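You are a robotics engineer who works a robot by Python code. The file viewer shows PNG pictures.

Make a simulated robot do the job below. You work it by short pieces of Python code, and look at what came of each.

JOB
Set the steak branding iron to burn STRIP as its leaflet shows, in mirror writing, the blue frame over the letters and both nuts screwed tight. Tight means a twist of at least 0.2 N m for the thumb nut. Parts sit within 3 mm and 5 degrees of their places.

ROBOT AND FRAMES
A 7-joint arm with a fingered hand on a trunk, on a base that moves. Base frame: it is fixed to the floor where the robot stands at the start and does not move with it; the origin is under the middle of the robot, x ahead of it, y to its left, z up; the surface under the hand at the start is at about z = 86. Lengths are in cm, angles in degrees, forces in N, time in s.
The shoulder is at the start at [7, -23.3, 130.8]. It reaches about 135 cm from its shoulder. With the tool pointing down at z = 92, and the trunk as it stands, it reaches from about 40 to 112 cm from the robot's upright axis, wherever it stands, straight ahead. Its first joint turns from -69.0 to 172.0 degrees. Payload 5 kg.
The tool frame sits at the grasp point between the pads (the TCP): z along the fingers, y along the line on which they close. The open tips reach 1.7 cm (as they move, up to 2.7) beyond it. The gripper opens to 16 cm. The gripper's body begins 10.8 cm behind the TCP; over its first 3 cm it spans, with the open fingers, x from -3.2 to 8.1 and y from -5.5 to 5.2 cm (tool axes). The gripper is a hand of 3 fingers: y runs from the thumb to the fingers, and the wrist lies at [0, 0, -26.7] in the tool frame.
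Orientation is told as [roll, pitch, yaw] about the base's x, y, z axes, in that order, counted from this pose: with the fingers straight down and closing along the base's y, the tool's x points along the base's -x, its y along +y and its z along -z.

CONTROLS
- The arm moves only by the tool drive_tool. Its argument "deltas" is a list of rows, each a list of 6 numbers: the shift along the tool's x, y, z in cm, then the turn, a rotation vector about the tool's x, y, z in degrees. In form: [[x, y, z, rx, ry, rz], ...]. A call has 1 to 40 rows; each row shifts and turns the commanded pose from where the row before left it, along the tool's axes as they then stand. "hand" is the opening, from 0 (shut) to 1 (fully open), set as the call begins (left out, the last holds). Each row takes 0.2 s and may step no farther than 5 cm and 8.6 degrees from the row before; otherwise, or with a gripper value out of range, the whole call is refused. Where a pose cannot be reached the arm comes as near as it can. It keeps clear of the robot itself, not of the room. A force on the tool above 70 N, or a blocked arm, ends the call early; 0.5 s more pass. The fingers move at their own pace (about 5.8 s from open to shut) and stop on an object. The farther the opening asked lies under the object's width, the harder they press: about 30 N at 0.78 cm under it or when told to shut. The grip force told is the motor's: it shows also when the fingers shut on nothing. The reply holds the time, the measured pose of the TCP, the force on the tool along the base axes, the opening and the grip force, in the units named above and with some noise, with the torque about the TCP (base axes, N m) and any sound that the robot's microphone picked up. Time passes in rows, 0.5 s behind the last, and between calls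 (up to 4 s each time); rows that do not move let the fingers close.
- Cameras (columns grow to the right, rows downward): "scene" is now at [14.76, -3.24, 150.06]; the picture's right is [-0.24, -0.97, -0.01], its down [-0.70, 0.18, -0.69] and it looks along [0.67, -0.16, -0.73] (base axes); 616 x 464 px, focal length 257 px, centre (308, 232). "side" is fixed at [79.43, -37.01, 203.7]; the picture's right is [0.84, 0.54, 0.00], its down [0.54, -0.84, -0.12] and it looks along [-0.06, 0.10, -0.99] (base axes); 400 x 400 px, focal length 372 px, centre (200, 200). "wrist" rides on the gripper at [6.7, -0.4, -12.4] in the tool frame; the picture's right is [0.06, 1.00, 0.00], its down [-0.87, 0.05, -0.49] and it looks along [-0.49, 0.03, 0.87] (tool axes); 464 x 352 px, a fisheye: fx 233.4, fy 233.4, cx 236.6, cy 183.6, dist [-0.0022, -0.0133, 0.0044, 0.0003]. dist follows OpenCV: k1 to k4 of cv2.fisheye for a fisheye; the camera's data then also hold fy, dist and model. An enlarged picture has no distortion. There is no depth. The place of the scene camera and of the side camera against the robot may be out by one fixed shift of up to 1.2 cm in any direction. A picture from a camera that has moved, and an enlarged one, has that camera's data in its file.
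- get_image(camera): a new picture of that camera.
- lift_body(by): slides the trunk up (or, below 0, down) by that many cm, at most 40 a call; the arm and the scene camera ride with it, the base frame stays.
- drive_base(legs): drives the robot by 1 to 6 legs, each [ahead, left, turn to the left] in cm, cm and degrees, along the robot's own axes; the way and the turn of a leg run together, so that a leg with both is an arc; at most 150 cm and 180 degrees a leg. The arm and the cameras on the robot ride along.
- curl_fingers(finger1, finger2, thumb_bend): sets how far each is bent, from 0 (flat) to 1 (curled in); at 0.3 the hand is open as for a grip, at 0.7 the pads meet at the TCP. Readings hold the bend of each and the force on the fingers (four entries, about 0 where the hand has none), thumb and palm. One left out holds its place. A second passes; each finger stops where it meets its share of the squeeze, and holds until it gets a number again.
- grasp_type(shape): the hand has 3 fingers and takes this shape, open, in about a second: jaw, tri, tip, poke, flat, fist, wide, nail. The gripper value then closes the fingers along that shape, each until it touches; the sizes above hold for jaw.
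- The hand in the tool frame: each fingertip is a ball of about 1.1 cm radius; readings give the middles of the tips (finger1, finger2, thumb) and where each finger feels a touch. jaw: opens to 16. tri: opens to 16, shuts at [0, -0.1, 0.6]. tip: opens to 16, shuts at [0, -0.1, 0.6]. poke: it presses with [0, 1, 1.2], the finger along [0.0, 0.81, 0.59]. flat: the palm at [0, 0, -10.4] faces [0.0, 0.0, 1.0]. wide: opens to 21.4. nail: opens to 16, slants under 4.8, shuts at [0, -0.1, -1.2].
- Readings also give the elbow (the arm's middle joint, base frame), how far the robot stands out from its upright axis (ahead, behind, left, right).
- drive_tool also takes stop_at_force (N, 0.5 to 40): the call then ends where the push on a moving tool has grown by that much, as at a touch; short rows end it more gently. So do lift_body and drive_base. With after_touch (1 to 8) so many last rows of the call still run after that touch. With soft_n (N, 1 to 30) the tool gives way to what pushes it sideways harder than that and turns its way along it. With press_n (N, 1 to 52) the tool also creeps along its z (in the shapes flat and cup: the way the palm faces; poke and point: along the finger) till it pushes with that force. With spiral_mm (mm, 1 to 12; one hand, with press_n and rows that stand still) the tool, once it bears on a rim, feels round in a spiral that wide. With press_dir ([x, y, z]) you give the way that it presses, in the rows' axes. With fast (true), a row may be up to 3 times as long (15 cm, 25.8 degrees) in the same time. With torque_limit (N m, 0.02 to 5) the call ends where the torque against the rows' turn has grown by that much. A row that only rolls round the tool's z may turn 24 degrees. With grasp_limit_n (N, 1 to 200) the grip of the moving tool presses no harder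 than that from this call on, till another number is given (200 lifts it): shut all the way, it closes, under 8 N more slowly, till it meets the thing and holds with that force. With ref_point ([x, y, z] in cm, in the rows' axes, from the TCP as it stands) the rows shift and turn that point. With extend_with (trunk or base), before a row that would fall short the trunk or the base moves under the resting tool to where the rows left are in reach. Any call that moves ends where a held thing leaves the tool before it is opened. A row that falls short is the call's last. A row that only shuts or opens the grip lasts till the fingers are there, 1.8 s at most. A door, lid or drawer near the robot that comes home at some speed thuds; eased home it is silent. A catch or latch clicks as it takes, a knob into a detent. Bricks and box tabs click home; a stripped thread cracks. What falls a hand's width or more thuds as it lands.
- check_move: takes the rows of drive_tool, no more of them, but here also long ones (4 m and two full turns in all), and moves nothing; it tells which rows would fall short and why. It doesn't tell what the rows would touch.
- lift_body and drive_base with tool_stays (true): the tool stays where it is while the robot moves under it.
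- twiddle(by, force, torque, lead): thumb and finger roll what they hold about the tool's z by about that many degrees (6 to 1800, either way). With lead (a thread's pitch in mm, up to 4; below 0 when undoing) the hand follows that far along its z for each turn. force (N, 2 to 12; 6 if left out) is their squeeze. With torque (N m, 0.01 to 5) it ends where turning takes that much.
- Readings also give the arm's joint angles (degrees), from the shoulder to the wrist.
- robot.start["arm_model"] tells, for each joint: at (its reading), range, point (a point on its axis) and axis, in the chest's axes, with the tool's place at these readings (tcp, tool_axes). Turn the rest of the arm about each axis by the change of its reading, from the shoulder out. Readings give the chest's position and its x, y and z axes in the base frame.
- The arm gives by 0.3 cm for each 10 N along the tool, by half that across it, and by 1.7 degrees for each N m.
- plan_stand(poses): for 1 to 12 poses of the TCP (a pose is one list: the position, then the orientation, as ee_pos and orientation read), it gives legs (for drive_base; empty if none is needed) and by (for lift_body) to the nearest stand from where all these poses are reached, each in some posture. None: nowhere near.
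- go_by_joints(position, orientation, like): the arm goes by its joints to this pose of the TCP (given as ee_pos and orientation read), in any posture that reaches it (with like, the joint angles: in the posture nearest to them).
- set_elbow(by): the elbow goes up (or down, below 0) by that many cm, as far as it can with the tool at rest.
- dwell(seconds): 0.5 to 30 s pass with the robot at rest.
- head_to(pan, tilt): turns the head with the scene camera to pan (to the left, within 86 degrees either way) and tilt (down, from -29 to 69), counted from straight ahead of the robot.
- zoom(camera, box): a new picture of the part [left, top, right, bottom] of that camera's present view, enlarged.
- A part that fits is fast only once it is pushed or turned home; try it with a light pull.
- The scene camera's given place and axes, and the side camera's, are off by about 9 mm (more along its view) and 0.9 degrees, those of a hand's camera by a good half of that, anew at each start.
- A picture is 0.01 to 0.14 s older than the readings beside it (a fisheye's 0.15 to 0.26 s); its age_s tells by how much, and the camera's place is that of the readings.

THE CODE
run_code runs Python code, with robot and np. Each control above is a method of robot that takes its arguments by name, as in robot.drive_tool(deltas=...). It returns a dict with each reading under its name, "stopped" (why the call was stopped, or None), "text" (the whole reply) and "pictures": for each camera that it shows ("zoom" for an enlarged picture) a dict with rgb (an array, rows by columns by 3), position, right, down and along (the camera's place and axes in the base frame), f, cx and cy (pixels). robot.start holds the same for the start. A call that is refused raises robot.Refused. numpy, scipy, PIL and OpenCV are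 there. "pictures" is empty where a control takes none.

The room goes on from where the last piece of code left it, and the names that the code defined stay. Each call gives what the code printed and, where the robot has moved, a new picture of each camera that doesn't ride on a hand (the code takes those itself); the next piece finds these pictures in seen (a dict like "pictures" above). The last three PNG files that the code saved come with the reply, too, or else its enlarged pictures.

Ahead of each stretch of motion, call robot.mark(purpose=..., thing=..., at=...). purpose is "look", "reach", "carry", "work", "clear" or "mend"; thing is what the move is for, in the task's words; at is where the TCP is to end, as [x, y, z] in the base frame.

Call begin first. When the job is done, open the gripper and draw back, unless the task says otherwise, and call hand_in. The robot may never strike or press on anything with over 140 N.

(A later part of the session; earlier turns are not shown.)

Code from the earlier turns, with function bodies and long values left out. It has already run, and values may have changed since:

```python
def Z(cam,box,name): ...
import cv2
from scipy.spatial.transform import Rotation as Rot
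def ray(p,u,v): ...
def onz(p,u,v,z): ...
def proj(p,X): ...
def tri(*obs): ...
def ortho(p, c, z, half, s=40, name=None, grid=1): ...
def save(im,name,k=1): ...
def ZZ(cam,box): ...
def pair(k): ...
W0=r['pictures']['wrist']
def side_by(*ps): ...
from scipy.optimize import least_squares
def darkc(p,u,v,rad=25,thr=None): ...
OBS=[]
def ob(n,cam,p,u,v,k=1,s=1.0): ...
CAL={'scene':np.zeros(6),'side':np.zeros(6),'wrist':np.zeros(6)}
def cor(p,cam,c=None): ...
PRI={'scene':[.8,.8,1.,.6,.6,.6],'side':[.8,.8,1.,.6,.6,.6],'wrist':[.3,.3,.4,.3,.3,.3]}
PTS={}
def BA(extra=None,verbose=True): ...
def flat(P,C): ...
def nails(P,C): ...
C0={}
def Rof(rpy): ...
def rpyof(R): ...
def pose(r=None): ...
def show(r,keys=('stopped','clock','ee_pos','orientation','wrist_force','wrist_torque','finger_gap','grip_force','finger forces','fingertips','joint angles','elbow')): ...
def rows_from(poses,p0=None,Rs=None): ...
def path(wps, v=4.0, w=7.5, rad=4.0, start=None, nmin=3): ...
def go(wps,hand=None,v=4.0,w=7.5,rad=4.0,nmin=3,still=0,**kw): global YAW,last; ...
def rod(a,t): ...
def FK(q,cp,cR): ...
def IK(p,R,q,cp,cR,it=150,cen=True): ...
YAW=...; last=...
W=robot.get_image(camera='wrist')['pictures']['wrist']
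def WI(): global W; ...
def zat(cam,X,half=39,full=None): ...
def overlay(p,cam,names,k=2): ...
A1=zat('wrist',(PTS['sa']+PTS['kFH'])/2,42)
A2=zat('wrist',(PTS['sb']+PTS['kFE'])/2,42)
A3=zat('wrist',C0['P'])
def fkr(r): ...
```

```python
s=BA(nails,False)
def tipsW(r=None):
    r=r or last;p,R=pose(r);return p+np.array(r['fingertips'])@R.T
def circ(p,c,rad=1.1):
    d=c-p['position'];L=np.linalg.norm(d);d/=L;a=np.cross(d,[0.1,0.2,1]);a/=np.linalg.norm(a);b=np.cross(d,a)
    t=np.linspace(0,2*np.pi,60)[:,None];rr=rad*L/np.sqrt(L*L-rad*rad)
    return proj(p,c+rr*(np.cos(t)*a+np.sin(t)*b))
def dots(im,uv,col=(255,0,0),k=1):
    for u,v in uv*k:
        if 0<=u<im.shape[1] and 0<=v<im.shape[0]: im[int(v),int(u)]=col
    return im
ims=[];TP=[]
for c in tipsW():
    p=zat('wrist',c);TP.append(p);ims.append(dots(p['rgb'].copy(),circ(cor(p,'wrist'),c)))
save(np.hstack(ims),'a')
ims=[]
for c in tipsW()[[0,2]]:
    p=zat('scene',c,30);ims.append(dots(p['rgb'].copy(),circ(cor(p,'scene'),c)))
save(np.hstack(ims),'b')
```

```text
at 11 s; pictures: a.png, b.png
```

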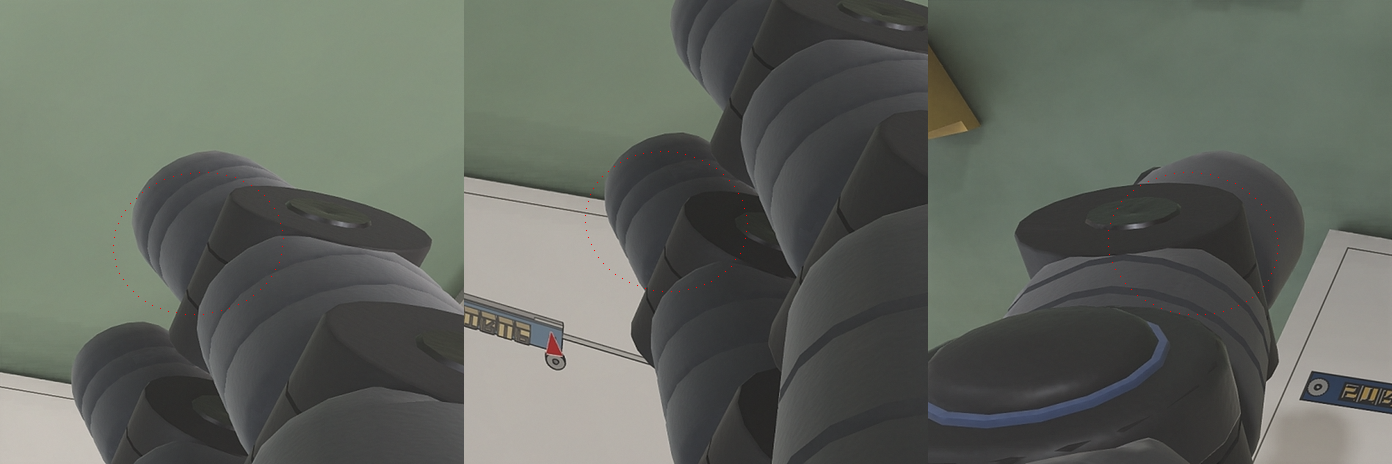

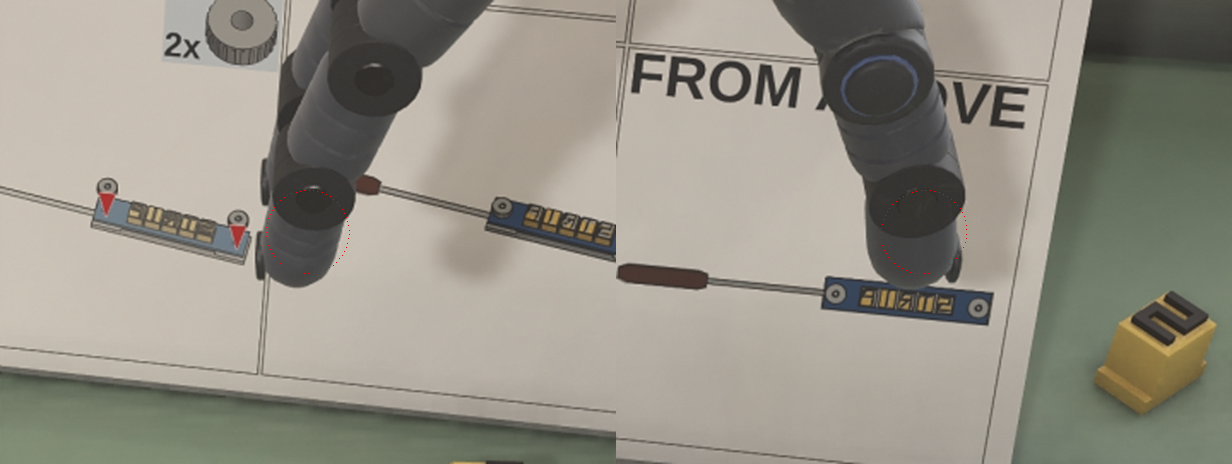

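```python
FIX=[]
for p,c,d in zip(TP,tipsW(),[(20,-21),(19,-18),(25,-19)]):
    FIX.append(('wrist',{a:b for a,b in p.items() if a!='rgb'},c,proj(cor(p,'wrist'),c)[0]+d,4.))
def extra(P,C):
    r=flat(P,C)+[(P['nail1'][0]-50.1)/0.15,(P['nail2'][0]-53.1)/0.15]
    for cam,p,c,uv,s in FIX: r+=list((proj(cor(p,cam,C[cam]),c)[0]-uv)/s)
    return r
s=BA(extra)
for k in ['Pb','Rc','sa','sb','nail1','nail2','pFH','kFH']: print(k,PTS[k])
zt=PTS['Rc'][2];q=cor(A3,'wrist')
cs=np.array([onz(q,u/2,v/2,zt) for u,v in [(387,344),(616,364),(587,535),(367,519)]]);print(cs,cs.mean(0),np.linalg.norm(cs-np.roll(cs,1,0),axis=1))
d=cs[1]+cs[2]-cs[0]-cs[3];print(np.degrees(np.arctan2(d[1],d[0]))-90)
b=np.array([onz(q,u/2,v/2,PTS['Pb'][2]) for u,v in [(347,271),(621,293)]]);print(b,np.linalg.norm(b[0]-b[1]))
cP=cs.mean(0);yP=np.degrees(np.arctan2(d[1],d[0]))-90
go([(np.r_[cP[:2]-[1,0],97],[0,0,yP]),(np.r_[cP[:2],92.5],[0,0,yP])],hand=4.2/16,nmin=20)
save(WI()['rgb'],'a',2)
```

```text
rms 0.3887810498239558 {'scene': array([-0.856, -0.71 , -0.005, -0.554, -0.202,  0.102]), 'side': array([ 0.544, -0.5  , -0.085, -0.079,  0.706, -0.239]), 'wrist': array([-0.432,  0.637,  0.375,  0.377,  0.155, -1.098])}
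Pb [ 69.95  -24.961  86.209]
Rc [ 70.921 -58.703  88.8  ]
sa [ 58.314 -10.733  91.481]
sb [ 51.585 -28.282  91.491]
nail1 [ 50.167 -51.354 113.433]
nail2 [ 53.195 -51.32  113.448]
pFH [ 60.908 -10.05   88.903]
kFH [ 58.744 -14.391  89.512]
[[ 70.045 -24.606  88.8  ]
 [ 70.83  -22.128  88.8  ]
 [ 72.83  -22.767  88.8  ]
 [ 72.083 -25.234  88.8  ]] [ 71.447 -23.684  88.8  ] [2.133 2.6   2.1   2.578]
-17.214625330511694
[[ 69.95  -24.958  86.209]
 [ 70.933 -21.764  86.209]] 3.3423293665103304
stopped=None; clock=15.8; ee_pos=[71.27, -23.61, 92.47]; orientation=[-0.4, -0.1, -17.1]; wrist_force=[-0.7, 0.6, -0.7]; wrist_torque=[0.01, -0.02, 0.0]; finger_gap=4.27; grip_force=0.0; finger forces=[0.0, 0.1, 0.0, 0.0, 0.1, 0.1]; fingertips=[[1.48, 3.12, 0.55], [-1.45, 3.1, 0.62], [-0.08, -3.28, 0.45]]; joint angles=[112.5, 38.9, -125.1, 111.9, -65.2, 8.2, 86.6]; elbow=[50.06, -56.19, 146.05]
at 16 s; pictures: scene, side, a.png
```

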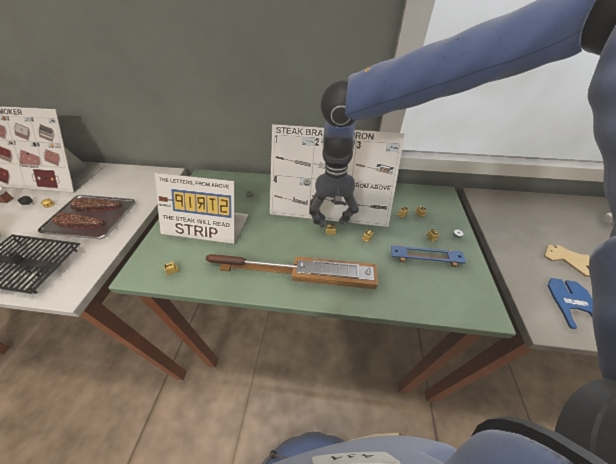

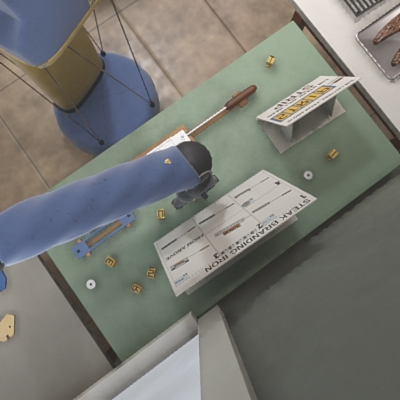

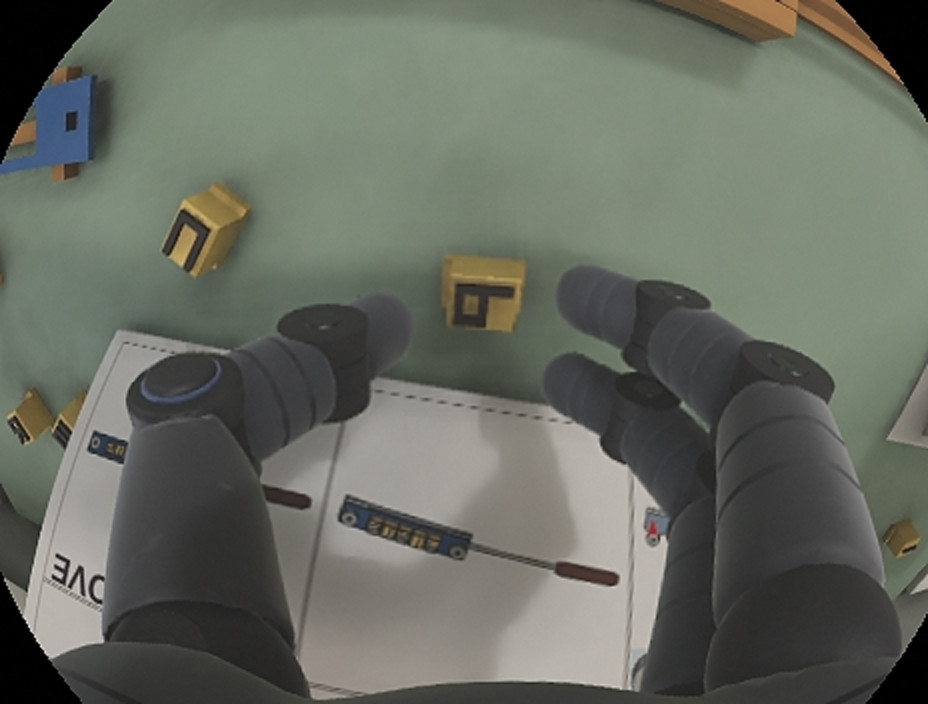

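```python
B1=zat('wrist',cP-[0,0,1]);save(overlay(B1,'wrist',PTS),'a')
p=zat('wrist',pose()[0]-[0,0,.5],70);im=cv2.resize(p['rgb'],None,fx=2,fy=2)
for c in tipsW(): dots(im,circ(cor(p,'wrist'),c),k=2)
save(im,'b')
p=zat('scene',pose()[0]+[0,0,1],45);im=cv2.resize(p['rgb'],None,fx=2,fy=2)
for c in tipsW(): dots(im,circ(cor(p,'scene'),c),k=2)
save(im,'c')
q=cor(A1,'wrist');zk=PTS['kFH'][2]
ax=PTS['sa']-PTS['sb'];ax[2]=0;ax/=np.linalg.norm(ax);up=np.array([ax[1],-ax[0],0]);ctr=(PTS['sa']+PTS['sb'])/2
for u,v in [(335,364),(267,607),(207,338),(149,586),(194,335),(135,583),(64,309),(15,561),(50,306)]:
    X=onz(q,u/2,v/2,zk)-ctr;print(round(X@ax,3),round(X@up,3))
for k in ['kFH','kNH','kFE','kNE','sa']: print(k,(PTS[k]-ctr)@ax,(PTS[k]-ctr)@up)
```

```text
Pb 238.0 243.8
Pl 389.8 552.9
6.114 -1.707
6.13 1.716
3.854 -1.709
3.897 1.732
3.625 -1.714
3.632 1.727
1.368 -1.711
1.391 1.733
1.126 -1.713
kFH 6.135564341162767 1.710323274897679
kNH 6.113997064674325 -1.7079012525638295
kFE -6.136837866003876 1.7132221286463214
kNE -6.12553289962492 -1.708915826648448
sa 9.39742715965104 -3.220492387779301e-17
at 16 s; pictures: a.png, b.png, c.png
```

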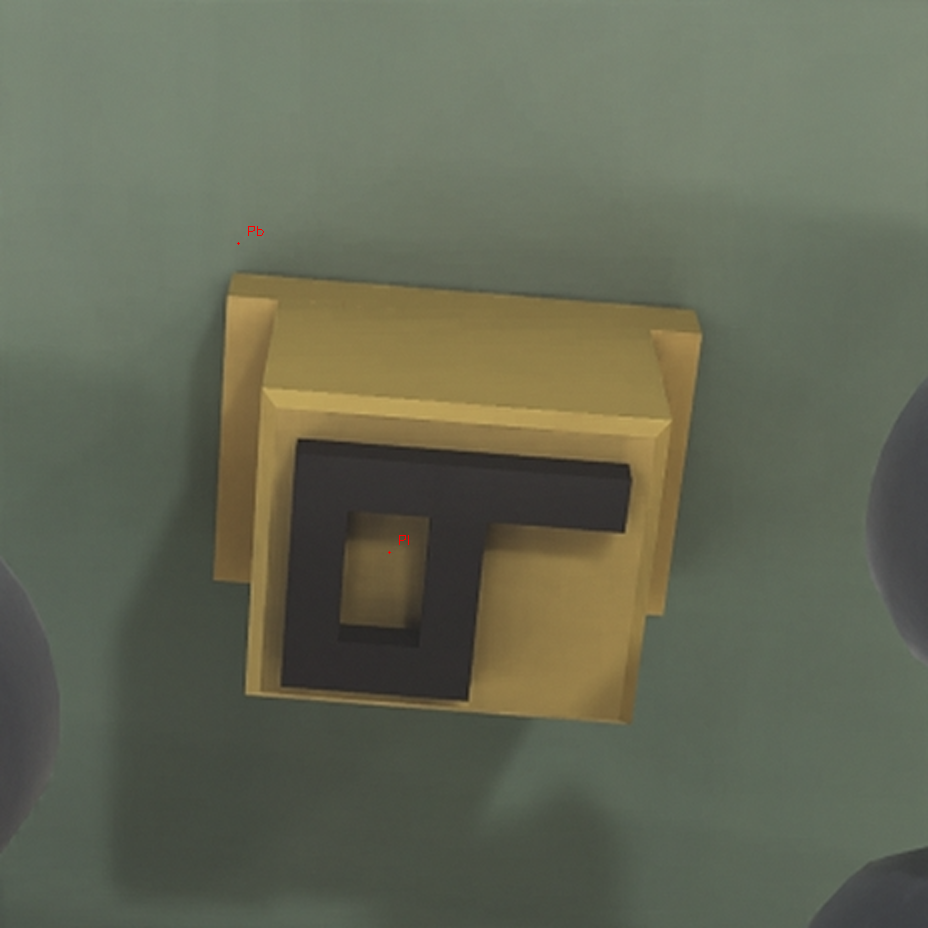

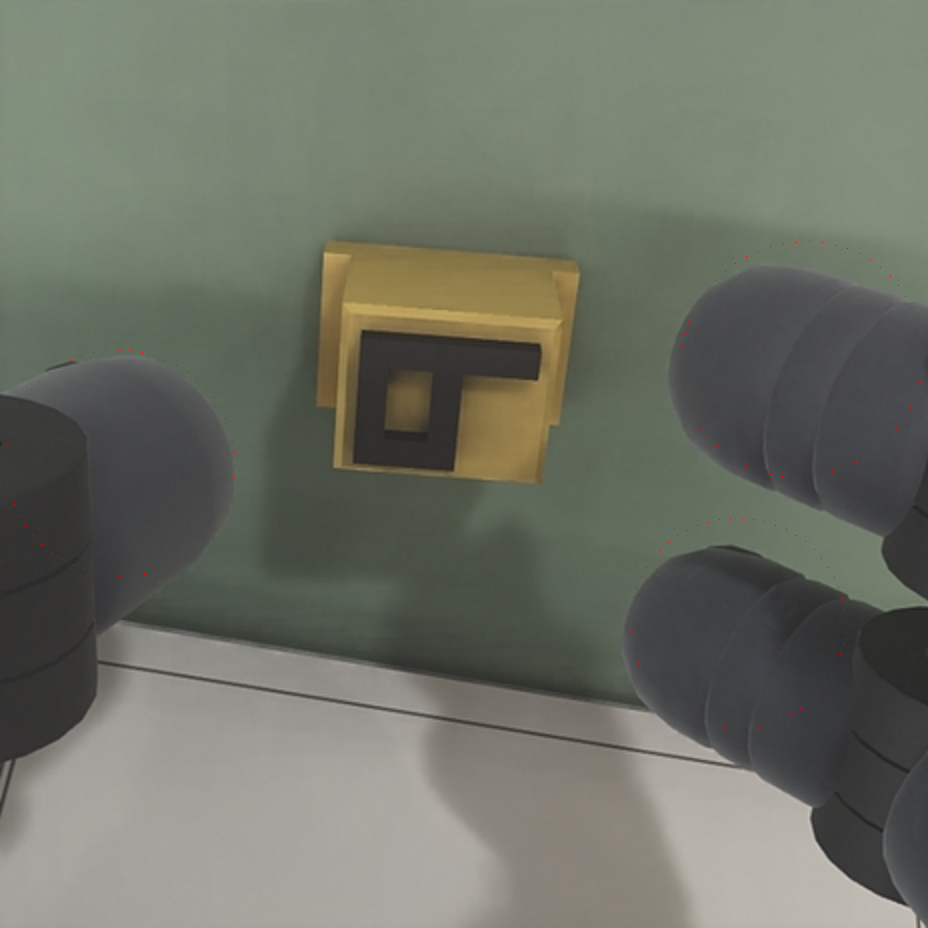

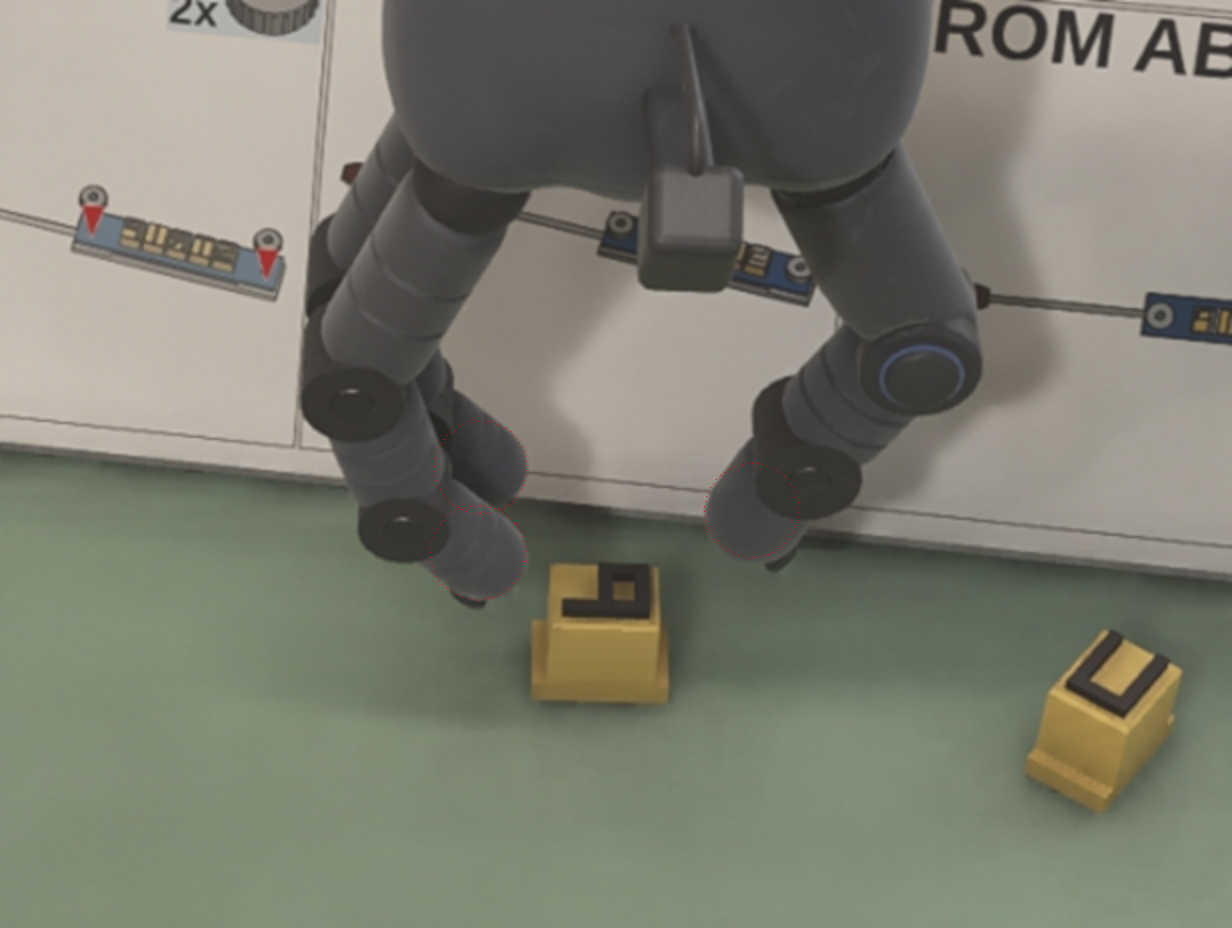

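```python
def camR(p):
    R=np.stack([p['right'],p['down'],p['along']],1);U,_,Vt=np.linalg.svd(R);return U@Vt
p0,Rs=pose(robot.start)
TC=Rs.T@(W0['position']-p0);RC=Rs.T@camR(W0);print(TC,RC)
Rs2=Rof([0.2,0.1,-17.1]);TC2=Rs2.T@(A1['position']-np.array([65.98,-25.01,104.99]));RC2=Rs2.T@camR(A1);print(TC2,np.degrees(Rot.from_matrix(RC2@RC.T).as_rotvec()))
Rs2=pose()[1];TC3=Rs2.T@(W['position']-pose()[0]);RC3=Rs2.T@camR(W);print(TC3,np.degrees(Rot.from_matrix(RC3@RC.T).as_rotvec()))
def toolof(p):
    R=camR(p)@RC.T;return p['position']-R@TC,R
for p in (W,B1,WI()):
    a,b=toolof(p);print(a,rpyof(b))
ob('Pb','wrist',B1,232,273,2,2)
for n,a,b in [('P1',(387,344),(262,388)),('P2',(616,364),(672,420)),('P3',(587,535),(631,724)),('P4',(367,519),(246,694)),('P5',(621,293),(696,309)),('P6',(625,308),(702,335)),('P7',(345,285),(227,294)),('P8',(331,453),(214,580))]:
    ob(n,'wrist',A3,*a,2);ob(n,'wrist',B1,*b,2,2)
s=BA(extra)
for k in ['Pb','P1','P2','P3','P4','P5','P6','P7','P8','Rc','sa','sb','nail1','nail2','pFH','kFH']: print(k,PTS[k])
```

```text
[  6.671  -0.44  -12.419] [[ 0.065 -0.868 -0.492]
 [ 0.998  0.058  0.031]
 [ 0.002 -0.493  0.87 ]]
[  6.836  -0.39  -12.38 ] [-0.009  0.117  0.153]
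[  6.607  -0.441 -12.309] [-0.147  0.007  0.115]
[ 71.335 -23.613  92.36 ] [ -0.253  -0.094 -17.215]
[ 71.335 -23.613  92.36 ] [ -0.253  -0.094 -17.215]
[ 71.335 -23.613  92.36 ] [ -0.253  -0.094 -17.215]
rms 0.4628047204963178 {'scene': array([-0.731, -0.096,  0.232, -0.035, -0.233, -0.122]), 'side': array([ 0.267, -1.207,  0.02 , -0.505,  0.885, -0.464]), 'wrist': array([-0.363,  0.463,  0.35 , -0.352, -0.032, -1.409])}
Pb [ 70.193 -25.083  86.191]
P1 [ 70.263 -24.709  88.78 ]
P2 [ 70.795 -22.254  89.371]
P3 [ 73.028 -22.852  88.809]
P4 [ 72.335 -25.332  88.711]
P5 [ 71.071 -21.901  86.437]
P6 [ 71.208 -21.893  86.605]
P7 [ 70.318 -25.136  86.31 ]
P8 [ 72.276 -25.703  86.666]
Rc [ 71.214 -58.734  89.063]
sa [ 58.43  -10.891  91.41 ]
sb [ 51.766 -28.416  91.426]
nail1 [ 50.258 -51.377 113.389]
nail2 [ 53.284 -51.332 113.431]
pFH [ 61.041 -10.211  88.837]
kFH [ 58.889 -14.545  89.448]
at 16 s; pictures: none, as the robot has not moved
```

```python
last=robot.dwell(seconds=0.8);show(last)
a,b=toolof(WI());print(a,rpyof(b))
B2=zat('wrist',cP-[0,0,1]);save(overlay(B2,'wrist',PTS),'a')
print(B2['cx'],B2['cy'],B2['f'],B1['cx'],B1['cy'],B1['f'])
```

```text
stopped=None; clock=16.6; ee_pos=[71.26, -23.61, 92.49]; orientation=[-0.4, -0.2, -17.1]; wrist_force=[0.1, 0.0, 0.2]; wrist_torque=[0.01, 0.01, 0.01]; finger_gap=4.27; grip_force=0.0; finger forces=[0.0, 0.0, 0.0, 0.0, 0.0, 0.0]; fingertips=[[1.48, 3.12, 0.55], [-1.45, 3.1, 0.62], [-0.08, -3.28, 0.45]]; joint angles=[112.5, 38.9, -125.1, 111.9, -65.2, 8.2, 86.6]; elbow=[50.06, -56.19, 146.05]
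[ 71.332 -23.619  92.373] [ -0.23   -0.12  -17.214]
Pb 229.6 278.7
Pl 378.3 587.9
P1 260.7 395.2
P2 670.2 429.1
P3 629.0 733.9
P4 244.1 704.1
P5 695.5 316.8
P6 701.7 342.4
P7 225.4 302.1
P8 211.8 588.4
195.4 465.3 1317.6 196.9 460.1 1317.6
at 17 s; pictures: scene, side, a.png
```

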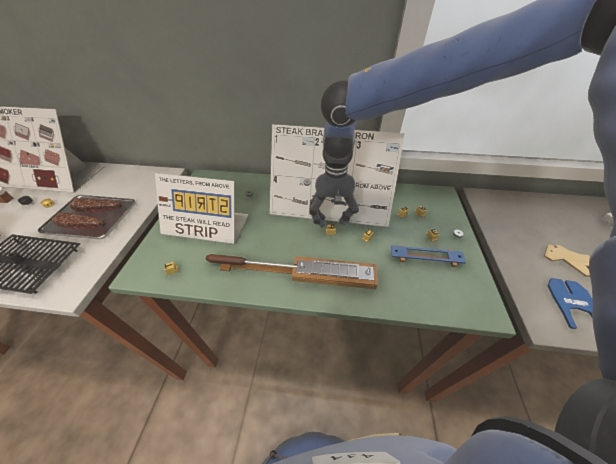

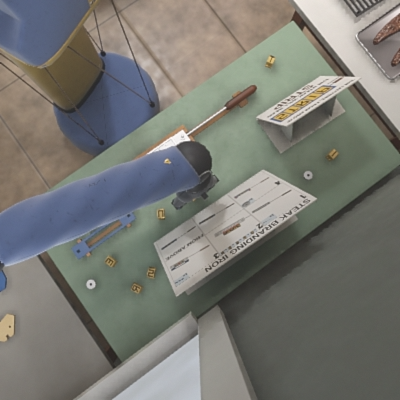

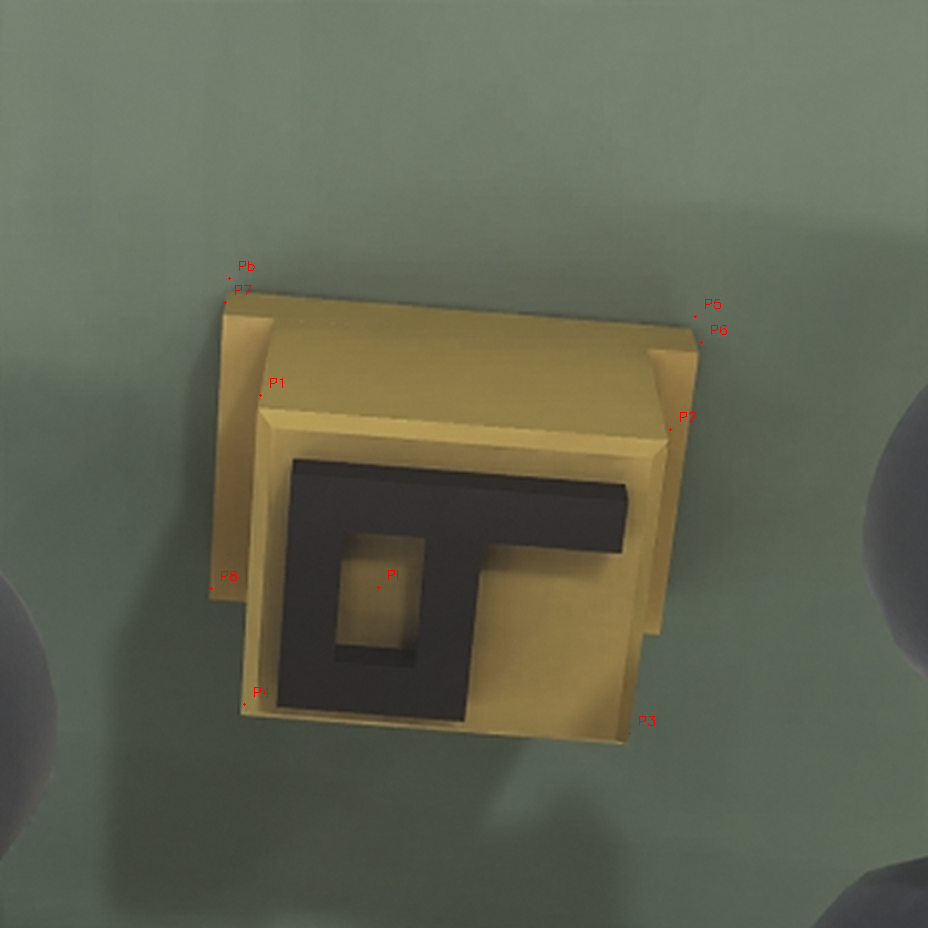

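```python
TCm=np.array([6.70,-0.42,-12.37])
def repose(p,pos,R):
    q=dict(p);q['position']=pos+R@TCm;q['right'],q['down'],q['along']=(R@RC).T;return q
V=[(W0['position'],np.array([51.595,-61.165,114.305]),Rof([.15,.1,-.1])),(A1['position'],np.array([65.98,-25.01,104.99]),Rof([.2,.1,-17.1]))]
N=[]
for n,cam,p,u,v,s in OBS:
    if cam=='wrist':
        k=[i for i,x in enumerate(V) if np.linalg.norm(x[0]-p['position'])<.1]
        if not k: continue
        p=repose(p,*V[k[0]][1:])
    N.append((n,cam,p,u,v,s))
OBS[:]=N
FIX=[(c,repose(p,*V[1][1:]),X,uv,s) for c,p,X,uv,s in FIX]
def ZZ(cam,box):
    p=robot.zoom(camera=cam,box=[float(b) for b in box])['pictures']['zoom']
    return repose(p,*pose()) if cam=='wrist' else p
def WI():
    global W
    W=repose(robot.get_image(camera='wrist')['pictures']['wrist'],*pose());return W
B2=repose(B2,*pose())
for n,b in [('Pb',(228,292)),('P1',(258,407)),('P2',(668,440)),('P3',(627,744)),('P4',(242,714)),('P5',(692,328)),('P6',(698,354)),('P7',(223,313)),('P8',(210,599))]: ob(n,'wrist',B2,*b,2,1.5)
def BA(extra=None,verbose=True):
    names=[n for n in sorted({o[0] for o in OBS}) if sum(o[0]==n for o in OBS)>1]
    O=[o for o in OBS if o[0] in names];cams=list(CAL)
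    X0=np.array([PTS[n] if n in PTS else tri(*[(cor(o[2],o[1]),o[3],o[4]) for o in O if o[0]==n])[0] for n in names])
    keys=[(o[1],)+tuple(np.round(o[2]['position'],2)) for o in O];vk=sorted(set(keys))
    vi=np.array([vk.index(k) for k in keys]);ci=np.array([cams.index(o[1]) for o in O]);pi=np.array([names.index(o[0]) for o in O])
    Rr=np.array([camR(o[2]) for o in O]);Pp=np.array([o[2]['position'] for o in O])
    K=np.array([[o[2]['f'],o[2]['cx'],o[2]['cy'],o[3],o[4],o[5]] for o in O])
    vs=np.array([[.04,.04,.04,.12,.12,.12] if k[0]=='wrist' else [.01]*6 for k in vk])
    nv=len(vk)
    def f(x):
        C=x[:18].reshape(3,6);Vv=x[18:18+6*nv].reshape(nv,6);P=x[18+6*nv:].reshape(-1,3)
        c=C[ci]+Vv[vi]
        R2=Rr@Rot.from_rotvec(np.radians(c[:,3:])).as_matrix()
        d=np.einsum('nij,ni->nj',R2,P[pi]-Pp-np.einsum('nij,nj->ni',Rr,c[:,:3]))
        r=(K[:,:1]*d[:,:2]/d[:,2:]+K[:,1:3]-K[:,3:5])/K[:,5:]
        e=extra(dict(zip(names,P)),dict(zip(cams,C))) if extra else []
        return np.r_[r.ravel(),(C/np.array([PRI[k] for k in cams])).ravel(),(Vv/vs).ravel(),e]
    s=least_squares(f,np.r_[np.concatenate([CAL[c] for c in cams]),np.zeros(6*nv),X0.ravel()],loss='soft_l1',f_scale=2)
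    for i,c in enumerate(cams): CAL[c]=s.x[6*i:6*i+6]
    PTS.update(zip(names,s.x[18+6*nv:].reshape(-1,3)))
    r=f(s.x)[:2*len(O)].reshape(-1,2)
    if verbose:
        print('rms',np.sqrt((r**2).mean()),CAL)
        for k,v in zip(vk,s.x[18:18+6*nv].reshape(nv,6)):
            if k[0]=='wrist': print('  view',np.array(k[1:]),v)
        for o,e in zip(O,r):
            if np.abs(e).max()>2.2: print('  out',o[0],o[1],e)
def extra(P,C):
    r=[(P['nail1'][0]-50.1)/0.15,(P['nail2'][0]-53.1)/0.15]
    for g in (['pFH','pNH','pFE','pNE'],['kFH','kNH','kFE','kNE'],['sa','sb'],['n1','n2'],['fA','fB','fC','fD','wA','wB','wC','wD'],['Tb','Pb','P5'],['Rc','Sc','P1','P2','P3','P4'],['P6','P7','P8']):
        z=np.array([P[k][2] for k in g]); r+=list((z-z.mean())/0.02)
    for cam,p,c,uv,s in FIX: r+=list((proj(cor(p,cam,C[cam]),c)[0]-uv)/s)
    return r
BA(extra)
for k in ['Pb','P1','P2','P3','P4','P5','P6','P7','P8','Rc','sa','sb','nail1','nail2','pFH','kFH','n1','fA']: print(k,PTS[k])
cs=np.array([PTS[k] for k in ['P1','P2','P3','P4']]);print(cs.mean(0),np.linalg.norm(cs-np.roll(cs,1,0),axis=1),np.linalg.norm(PTS['Pb']-PTS['P5']))
d=cs[1]+cs[2]-cs[0]-cs[3];print(np.degrees(np.arctan2(d[1],d[0]))-90)
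```

```text
rms 0.3732340312363293 {'scene': array([-1.1  , -0.759,  0.097, -0.575, -0.011,  0.316]), 'side': array([ 0.53 , -0.344, -0.008, -0.033,  0.704,  0.05 ]), 'wrist': array([-0.349,  0.473,  0.303,  0.302, -0.059, -0.76 ])}
  view [ 44.92 -61.61 126.69] [ 0.    -0.002 -0.002  0.009  0.033 -0.092]
  view [ 59.46 -23.49 117.37] [-0.001 -0.007  0.004  0.051 -0.028  0.003]
  view [ 64.72 -21.95 104.84] [-0.003  0.007 -0.002  0.003 -0.007  0.031]
Pb [ 69.986 -25.005  86.176]
P1 [ 70.082 -24.647  88.746]
P2 [ 70.862 -22.167  88.746]
P3 [ 72.883 -22.805  88.745]
P4 [ 72.12  -25.277  88.745]
P5 [ 70.974 -21.813  86.178]
P6 [ 71.054 -21.816  86.526]
P7 [ 70.039 -25.037  86.525]
P8 [ 72.109 -25.658  86.527]
Rc [ 70.767 -58.739  88.746]
sa [ 58.401 -10.72   91.441]
sb [ 51.586 -28.23   91.45 ]
nail1 [ 50.09  -51.303 113.379]
nail2 [ 53.118 -51.285 113.393]
pFH [ 60.998 -10.05   88.861]
kFH [ 58.813 -14.379  89.47 ]
n1 [ 59.544 -64.141  87.471]
fA [ 56.139 -38.398  87.692]
[ 71.487 -23.724  88.746] [2.133 2.6   2.12  2.588] 3.3411357519184426
-17.31315202786378
at 17 s; pictures: none, as the robot has not moved
```

```python
ZT=86.18;LH=2.57
cP=cs.mean(0);yP=-17.3;DEL=5.5
R=Rof([0,0,yP+DEL]);g=np.r_[cP[:2],ZT+LH]+R@np.array([0.08,-0.05,0])
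robot.mark(purpose='reach',thing='letter P',at=[float(x) for x in g])
go([(g,[0,0,yP+DEL])],v=1.5,still=1);print(g)
def act(rows,**kw):
    global last
    last=robot.drive_tool(deltas=[[float(x) for x in r] for r in rows],**kw);show(last);return last
Z6=[0.]*6
act([Z6]*6,hand=0.,grasp_limit_n=10)
print(last['text'])
B3=zat('wrist',cP-[0,0,1],55);save(overlay(B3,'wrist',PTS),'a')
p=zat('scene',pose()[0]+[0,0,1],45);save(p['rgb'],'b',1.5)
```

```text
stopped=None; clock=18.0; ee_pos=[71.53, -23.94, 88.74]; orientation=[0.1, 0.4, -12.0]; wrist_force=[0.5, 0.0, 0.1]; wrist_torque=[-0.01, -0.02, -0.01]; finger_gap=4.27; grip_force=0.1; finger forces=[0.0, 0.0, 0.0, 0.0, 0.0, 0.0]; fingertips=[[1.48, 3.12, 0.55], [-1.45, 3.1, 0.62], [-0.08, -3.28, 0.45]]; joint angles=[109.5, 38.7, -125.8, 110.4, -63.2, 6.3, 80.4]; elbow=[50.87, -56.14, 144.02]
[ 71.398 -23.756  88.75 ]
stopped=None; clock=20.4; ee_pos=[71.54, -23.92, 88.74]; orientation=[0.1, 0.4, -12.0]; wrist_force=[-0.3, -0.3, 0.5]; wrist_torque=[0.02, -0.03, -0.01]; finger_gap=2.17; grip_force=7.3; finger forces=[2.6, 2.8, 0.0, 0.0, 5.3, 0.0]; fingertips=[[1.56, 2.35, 0.59], [-1.52, 2.09, 0.54], [-0.04, -2.08, 0.5]]; joint angles=[109.5, 38.8, -125.8, 110.5, -63.2, 6.3, 80.4]; elbow=[50.87, -56.14, 144.02]
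clock: 20.4
ee_pos: [71.54, -23.92, 88.74]
orientation: [0.1, 0.4, -12.0]
wrist_force: [-0.3, -0.3, 0.5]
mean force: [0.05, 0.07, 0.03]
wrist_torque: [0.02, -0.03, -0.01]
finger_gap: 2.17
grip_force: 7.3
shape: tip
bend: [0.64, 0.64, 0.65]
finger forces: [2.6, 2.8, 0.0, 0.0, 5.3, 0.0]
fingertips: [[1.56, 2.35, 0.59], [-1.52, 2.09, 0.54], [-0.04, -2.08, 0.5]]
touch: [[1.09, 1.59, 0.57], [-1.17, 1.43, 0.61], [-0.04, -1.18, 0.49]]
joint angles: [109.5, 38.8, -125.8, 110.5, -63.2, 6.3, 80.4]
elbow: [50.87, -56.14, 144.02]
joints allow a turn about the tool's z of: [90.0, -250.0]
trunk travel left (down, up): [-69.8, 24.2]
robot x, y, heading: [0.02, 0.21, 0.0]
stands out: [77.5, 28.0, 28.0, 66.4]
chest position: [0.59, -0.52, 130.62]
chest axes: [[1.0, 0.0, -0.0046], [0.0, 1.0, 0.004], [0.0046, -0.004, 1.0]]
head pan, tilt: [-14.1, 46.4]
Pb 293.3 273.4
Pl 414.7 566.8
P1 324.6 390.8
P2 683.0 450.2
P3 615.9 701.2
P4 283.5 651.4
P5 687.4 338.7
P6 693.1 362.1
P7 287.9 293.3
P8 255.8 531.7
at 20 s; pictures: scene, side, a.png, b.png
```

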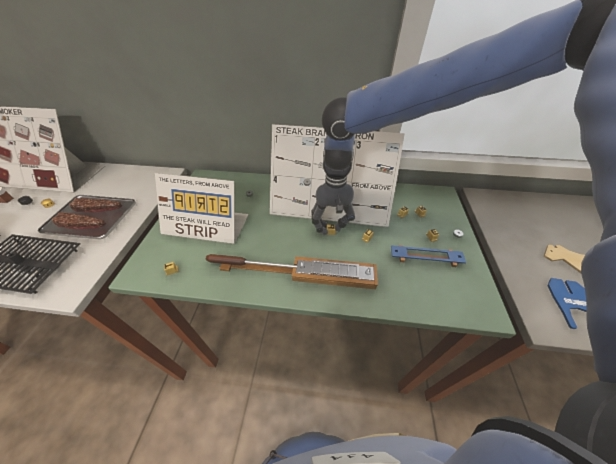

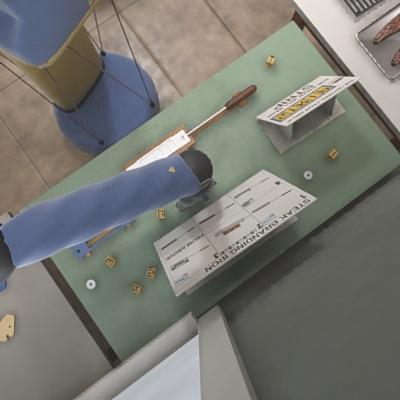

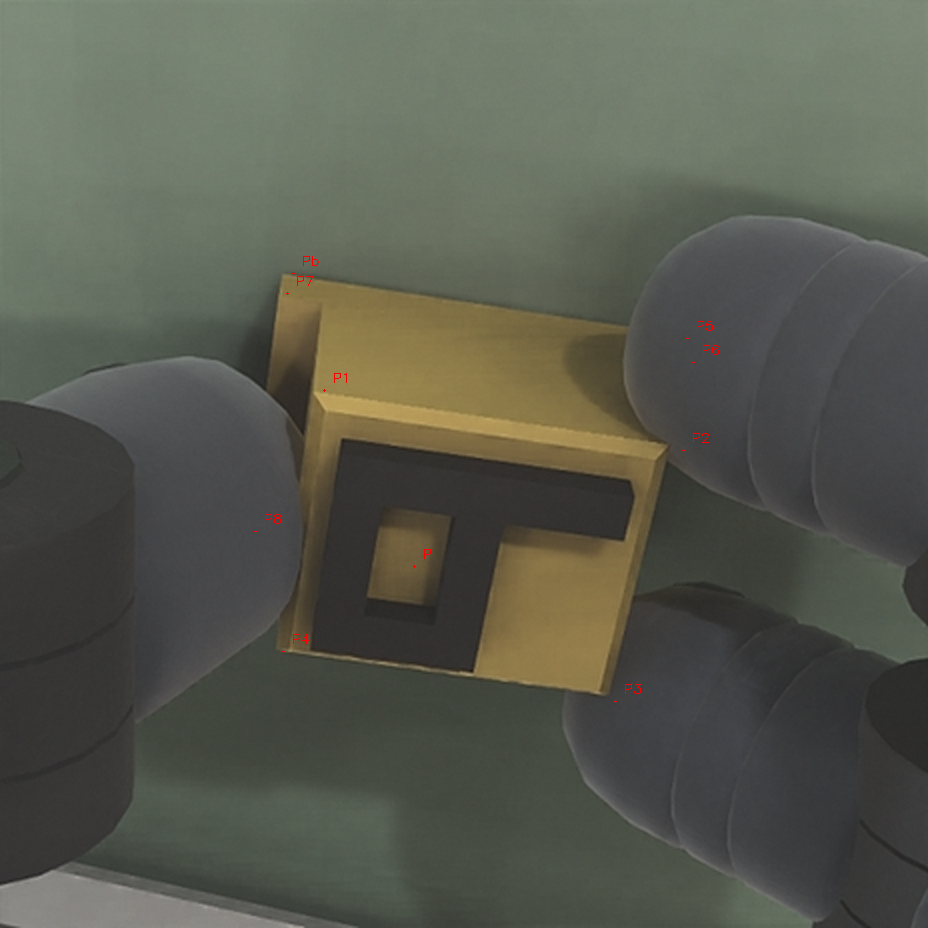

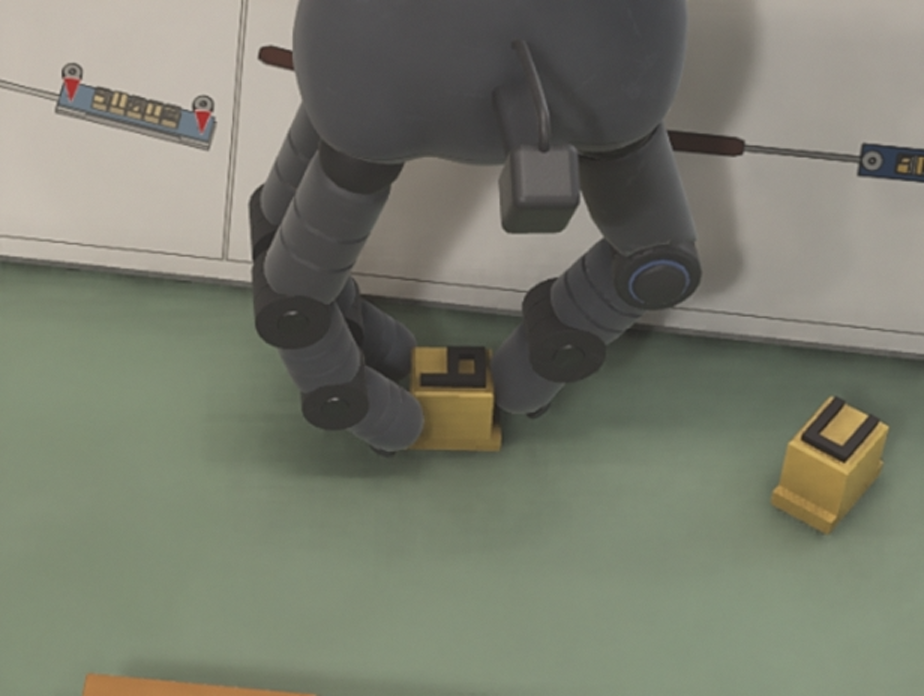

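```python
def iron():
    global ax,up,ctr,YI,ZF,ZK
    ax=(PTS['sa']-PTS['sb'])+(PTS['kFH']+PTS['kNH']-PTS['kFE']-PTS['kNE']);ax[2]=0;ax/=np.linalg.norm(ax);up=np.array([ax[1],-ax[0],0])
    ctr=np.mean([PTS[k] for k in ['kFH','kNH','kFE','kNE']],0);ZK=ctr[2];ZF=ZK-.6;YI=np.degrees(np.arctan2(ax[1],ax[0]));print(ctr,ax,YI)
iron()
CMD=[np.array([71.61,-23.82,88.77]),Rof([0.2,0.1,-11.8])]
def act(rows,quiet=False,**kw):
    global last
    last=robot.drive_tool(deltas=[[float(x) for x in r] for r in rows],**kw)
    if last['stopped'] or 'press_n' in kw or 'soft_n' in kw: CMD[:]=pose()
    else:
        for r in rows:
            CMD[0]=CMD[0]+CMD[1]@np.array(r[:3]);CMD[1]=CMD[1]@Rot.from_rotvec(np.radians(r[3:])).as_matrix()
    if not quiet:
        show(last);print('   err',pose()[0]-CMD[0],np.degrees(Rot.from_matrix(pose()[1]@CMD[1].T).as_rotvec()))
    return last
def plan(wps,v=4.0,w=7.5,rad=4.0,nmin=3):
    e0=rpyof(CMD[1]);e0[2]+=360*np.round((YAW-e0[2])/360)
    return rows_from(path(wps,v,w,rad,start=(CMD[0],e0),nmin=nmin),*CMD)
def go(wps,hand=None,v=4.0,w=7.5,rad=4.0,nmin=3,still=0,check=False,**kw):
    global YAW
    rows=plan(wps,v,w,rad,nmin)+[[0.]*6]*still
    assert len(rows)<=40,len(rows)
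    if check:
        t=robot.check_move(deltas=rows)['text']
        if 'every row' not in t: print(t);raise RuntimeError('not in reach')
    if hand is not None: kw['hand']=float(hand)
    act(rows,**kw);YAW=wps[-1][1][2]
    return last
from scipy.ndimage import map_coordinates,gaussian_filter
def edgefit(pics,segs,t,R,prior,ranges=(14,8,4,3),ns=14,mask=None):
    # pics: corrected pictures; segs in object frame; prior: sigmas (cm x3, deg x3) in object axes
    G=[gaussian_filter(p['rgb'].astype(float),(0.8,0.8,0)) for p in pics]
    A=np.array([a+(np.array(b)-a)*s for a,b in np.array(segs,float) for s in np.linspace(.08,.92,ns)])
    D=np.array([(b-a)/np.linalg.norm(b-a) for a,b in np.array(segs,float) for s in range(ns)])
    x=np.zeros(6)
    def T(x): return t+R@x[:3],R@Rot.from_rotvec(np.radians(x[3:])).as_matrix()
    for rg in ranges:
        tt,RR=T(x);M=[]
        for p,g in zip(pics,G):
            uv=proj(p,A@RR.T+tt);d=proj(p,(A+.01*D)@RR.T+tt)-uv;d/=np.linalg.norm(d,axis=1)[:,None];n=np.stack([-d[:,1],d[:,0]],1)
            s=np.arange(-rg-1,rg+1.01,.25)
            prof=0
            for o in (-2,0,2):
                P=uv[:,None]+n[:,None]*s[None,:,None]+o*d[:,None]-.5
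                prof=prof+np.stack([map_coordinates(g[...,c],[P[...,1],P[...,0]],order=1,mode='nearest') for c in range(3)],-1)/3
            gr=np.linalg.norm(prof[:,8:]-prof[:,:-8],axis=2);ss=s[4:-4]
            k=(np.minimum(gr,1e9)*np.exp(-.5*(ss/rg)**2)).argmax(1);st=gr[np.arange(len(k)),k]
            h,w=g.shape[:2]
            ok=(st>6)&(uv[:,0]>3)&(uv[:,0]<w-3)&(uv[:,1]>3)&(uv[:,1]<h-3)&(np.abs(ss[k])<rg-.2)
            if mask is not None: ok&=mask(p,A@RR.T+tt)
            M.append((p,np.where(ok)[0],(uv+n*ss[k][:,None])[ok],n[ok]))
        def f(x):
            tt,RR=T(x)
            return np.concatenate([((proj(p,A[i]@RR.T+tt)-m)*n).sum(1) for p,i,m,n in M if len(i)]+[x/np.array(prior)])
        x=least_squares(f,x,loss='cauchy',f_scale=max(1,rg/4)).x
    r=f(x)[:-6];tt,RR=T(x)
    ims=[]
    for p in pics:
        im=cv2.resize(p['rgb'],None,fx=2,fy=2,interpolation=cv2.INTER_CUBIC)
        for u,v in proj(p,A@RR.T+tt)*2:
            if abs(u)<5000 and abs(v)<5000: cv2.circle(im,(int(u),int(v)),1,(255,0,0),-1)
        ims.append(im)
    print('fit n',len(r),'inl',(np.abs(r)<1).sum(),'med',np.median(np.abs(r)).round(2),'x',x)
    return tt,RR,ims
a,b,f_,h=1.06,1.3,1.67,LH
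LSEG=[((a,-b,-h),(a,b,-h)),((-a,-b,-h),(-a,b,-h)),((a,-b,-h),(-a,-b,-h)),((a,b,-h),(-a,b,-h)),((a,-f_,0),(a,0,0)),((a,0,0),(a,f_,0)),((a,-f_,-.37),(-a,-f_,-.37)),((a,f_,-.37),(-a,f_,-.37))]
def nofinger(p,X,rad=1.12):
    ok=np.ones(len(X),bool);o=p['position'];d=X-o;L=np.linalg.norm(d,axis=1);d=d/L[:,None]
    pp,R=pose()
    for c,sg in zip(np.array(last['fingertips']),(1,1,-1)):
        for s in np.arange(0,7,.5):
            cc=pp+R@(c+s*np.array([0,.6*sg,-.8]));tq=d@(cc-o)
            ok&=~((np.linalg.norm(o+d*tq[:,None]-cc,axis=1)<(rad if s<1.5 else 1.6))&(tq<L+.3))
    return ok
tl,Rl,ims=edgefit([cor(B3,'wrist')],LSEG,np.r_[cP[:2],ZT],Rof([0,0,yP]),[.3,.3,.05,3,3,5],mask=nofinger)
p,R=pose();HT,HR=R.T@(tl-p),R.T@Rl;print(tl,rpyof(Rl),HT,np.degrees(Rot.from_matrix(HR).as_rotvec()))
save(ims[0],'a')
def toolfor(t,Rw):
    R=Rw@HR.T;return t-R@HT,rpyof(R)
def pocket(i): return np.r_[(ctr+ax*(5-2.5*i))[:2],ZF]
tp,te=toolfor(pocket(0),Rof([0,0,YI]));print(tp,te)
robot.mark(purpose='carry',thing='letter P',at=[float(x) for x in tp])
go([(CMD[0]+[0,0,8],[0,0,YAW+5]),(tp+[0,0,6.5],te),(tp+[0,0,1.3],te)],still=2,check=True)
save(WI()['rgb'],'b',2)
B4=zat('wrist',pose()[0]-[0,0,1.5],70);save(overlay(B4,'wrist',['kFH','kNH','kFE','kNE','sa']),'c')
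```

```text
[ 54.996 -19.479  89.474] [0.363 0.932 0.   ] 68.74001320579065
fit n 83 inl 74 med 0.21 x [-0.139 -0.081  0.487  0.469  3.302 -0.769]
[ 71.595 -23.843  85.693] [ -0.448   3.305 -16.544] [-0.059  0.082  3.047] [0.4   2.917 4.533]
[ 56.84  -15.053  91.913] [ 0.285 -2.93  73.267]
stopped=None; clock=24.2; ee_pos=[56.84, -15.06, 93.44]; orientation=[0.6, -3.1, 73.1]; wrist_force=[0.1, 0.7, -0.8]; wrist_torque=[0.01, -0.02, -0.01]; finger_gap=2.01; grip_force=9.9; finger forces=[4.1, 4.5, 0.1, 0.0, 8.7, 0.0]; fingertips=[[1.49, 2.25, 0.58], [-1.52, 2.09, 0.54], [0.03, -2.06, 0.5]]; joint angles=[116.5, 35.8, -126.5, 131.3, -58.3, 2.8, 16.4]; elbow=[50.35, -53.51, 149.62]
   err [ 0.    -0.007  0.227] [ 0.254  0.252 -0.15 ]
kFH 317.4 450.8
kNH 586.0 486.5
sa 413.0 769.5
at 24 s; pictures: scene, side, a.png, b.png, c.png
```

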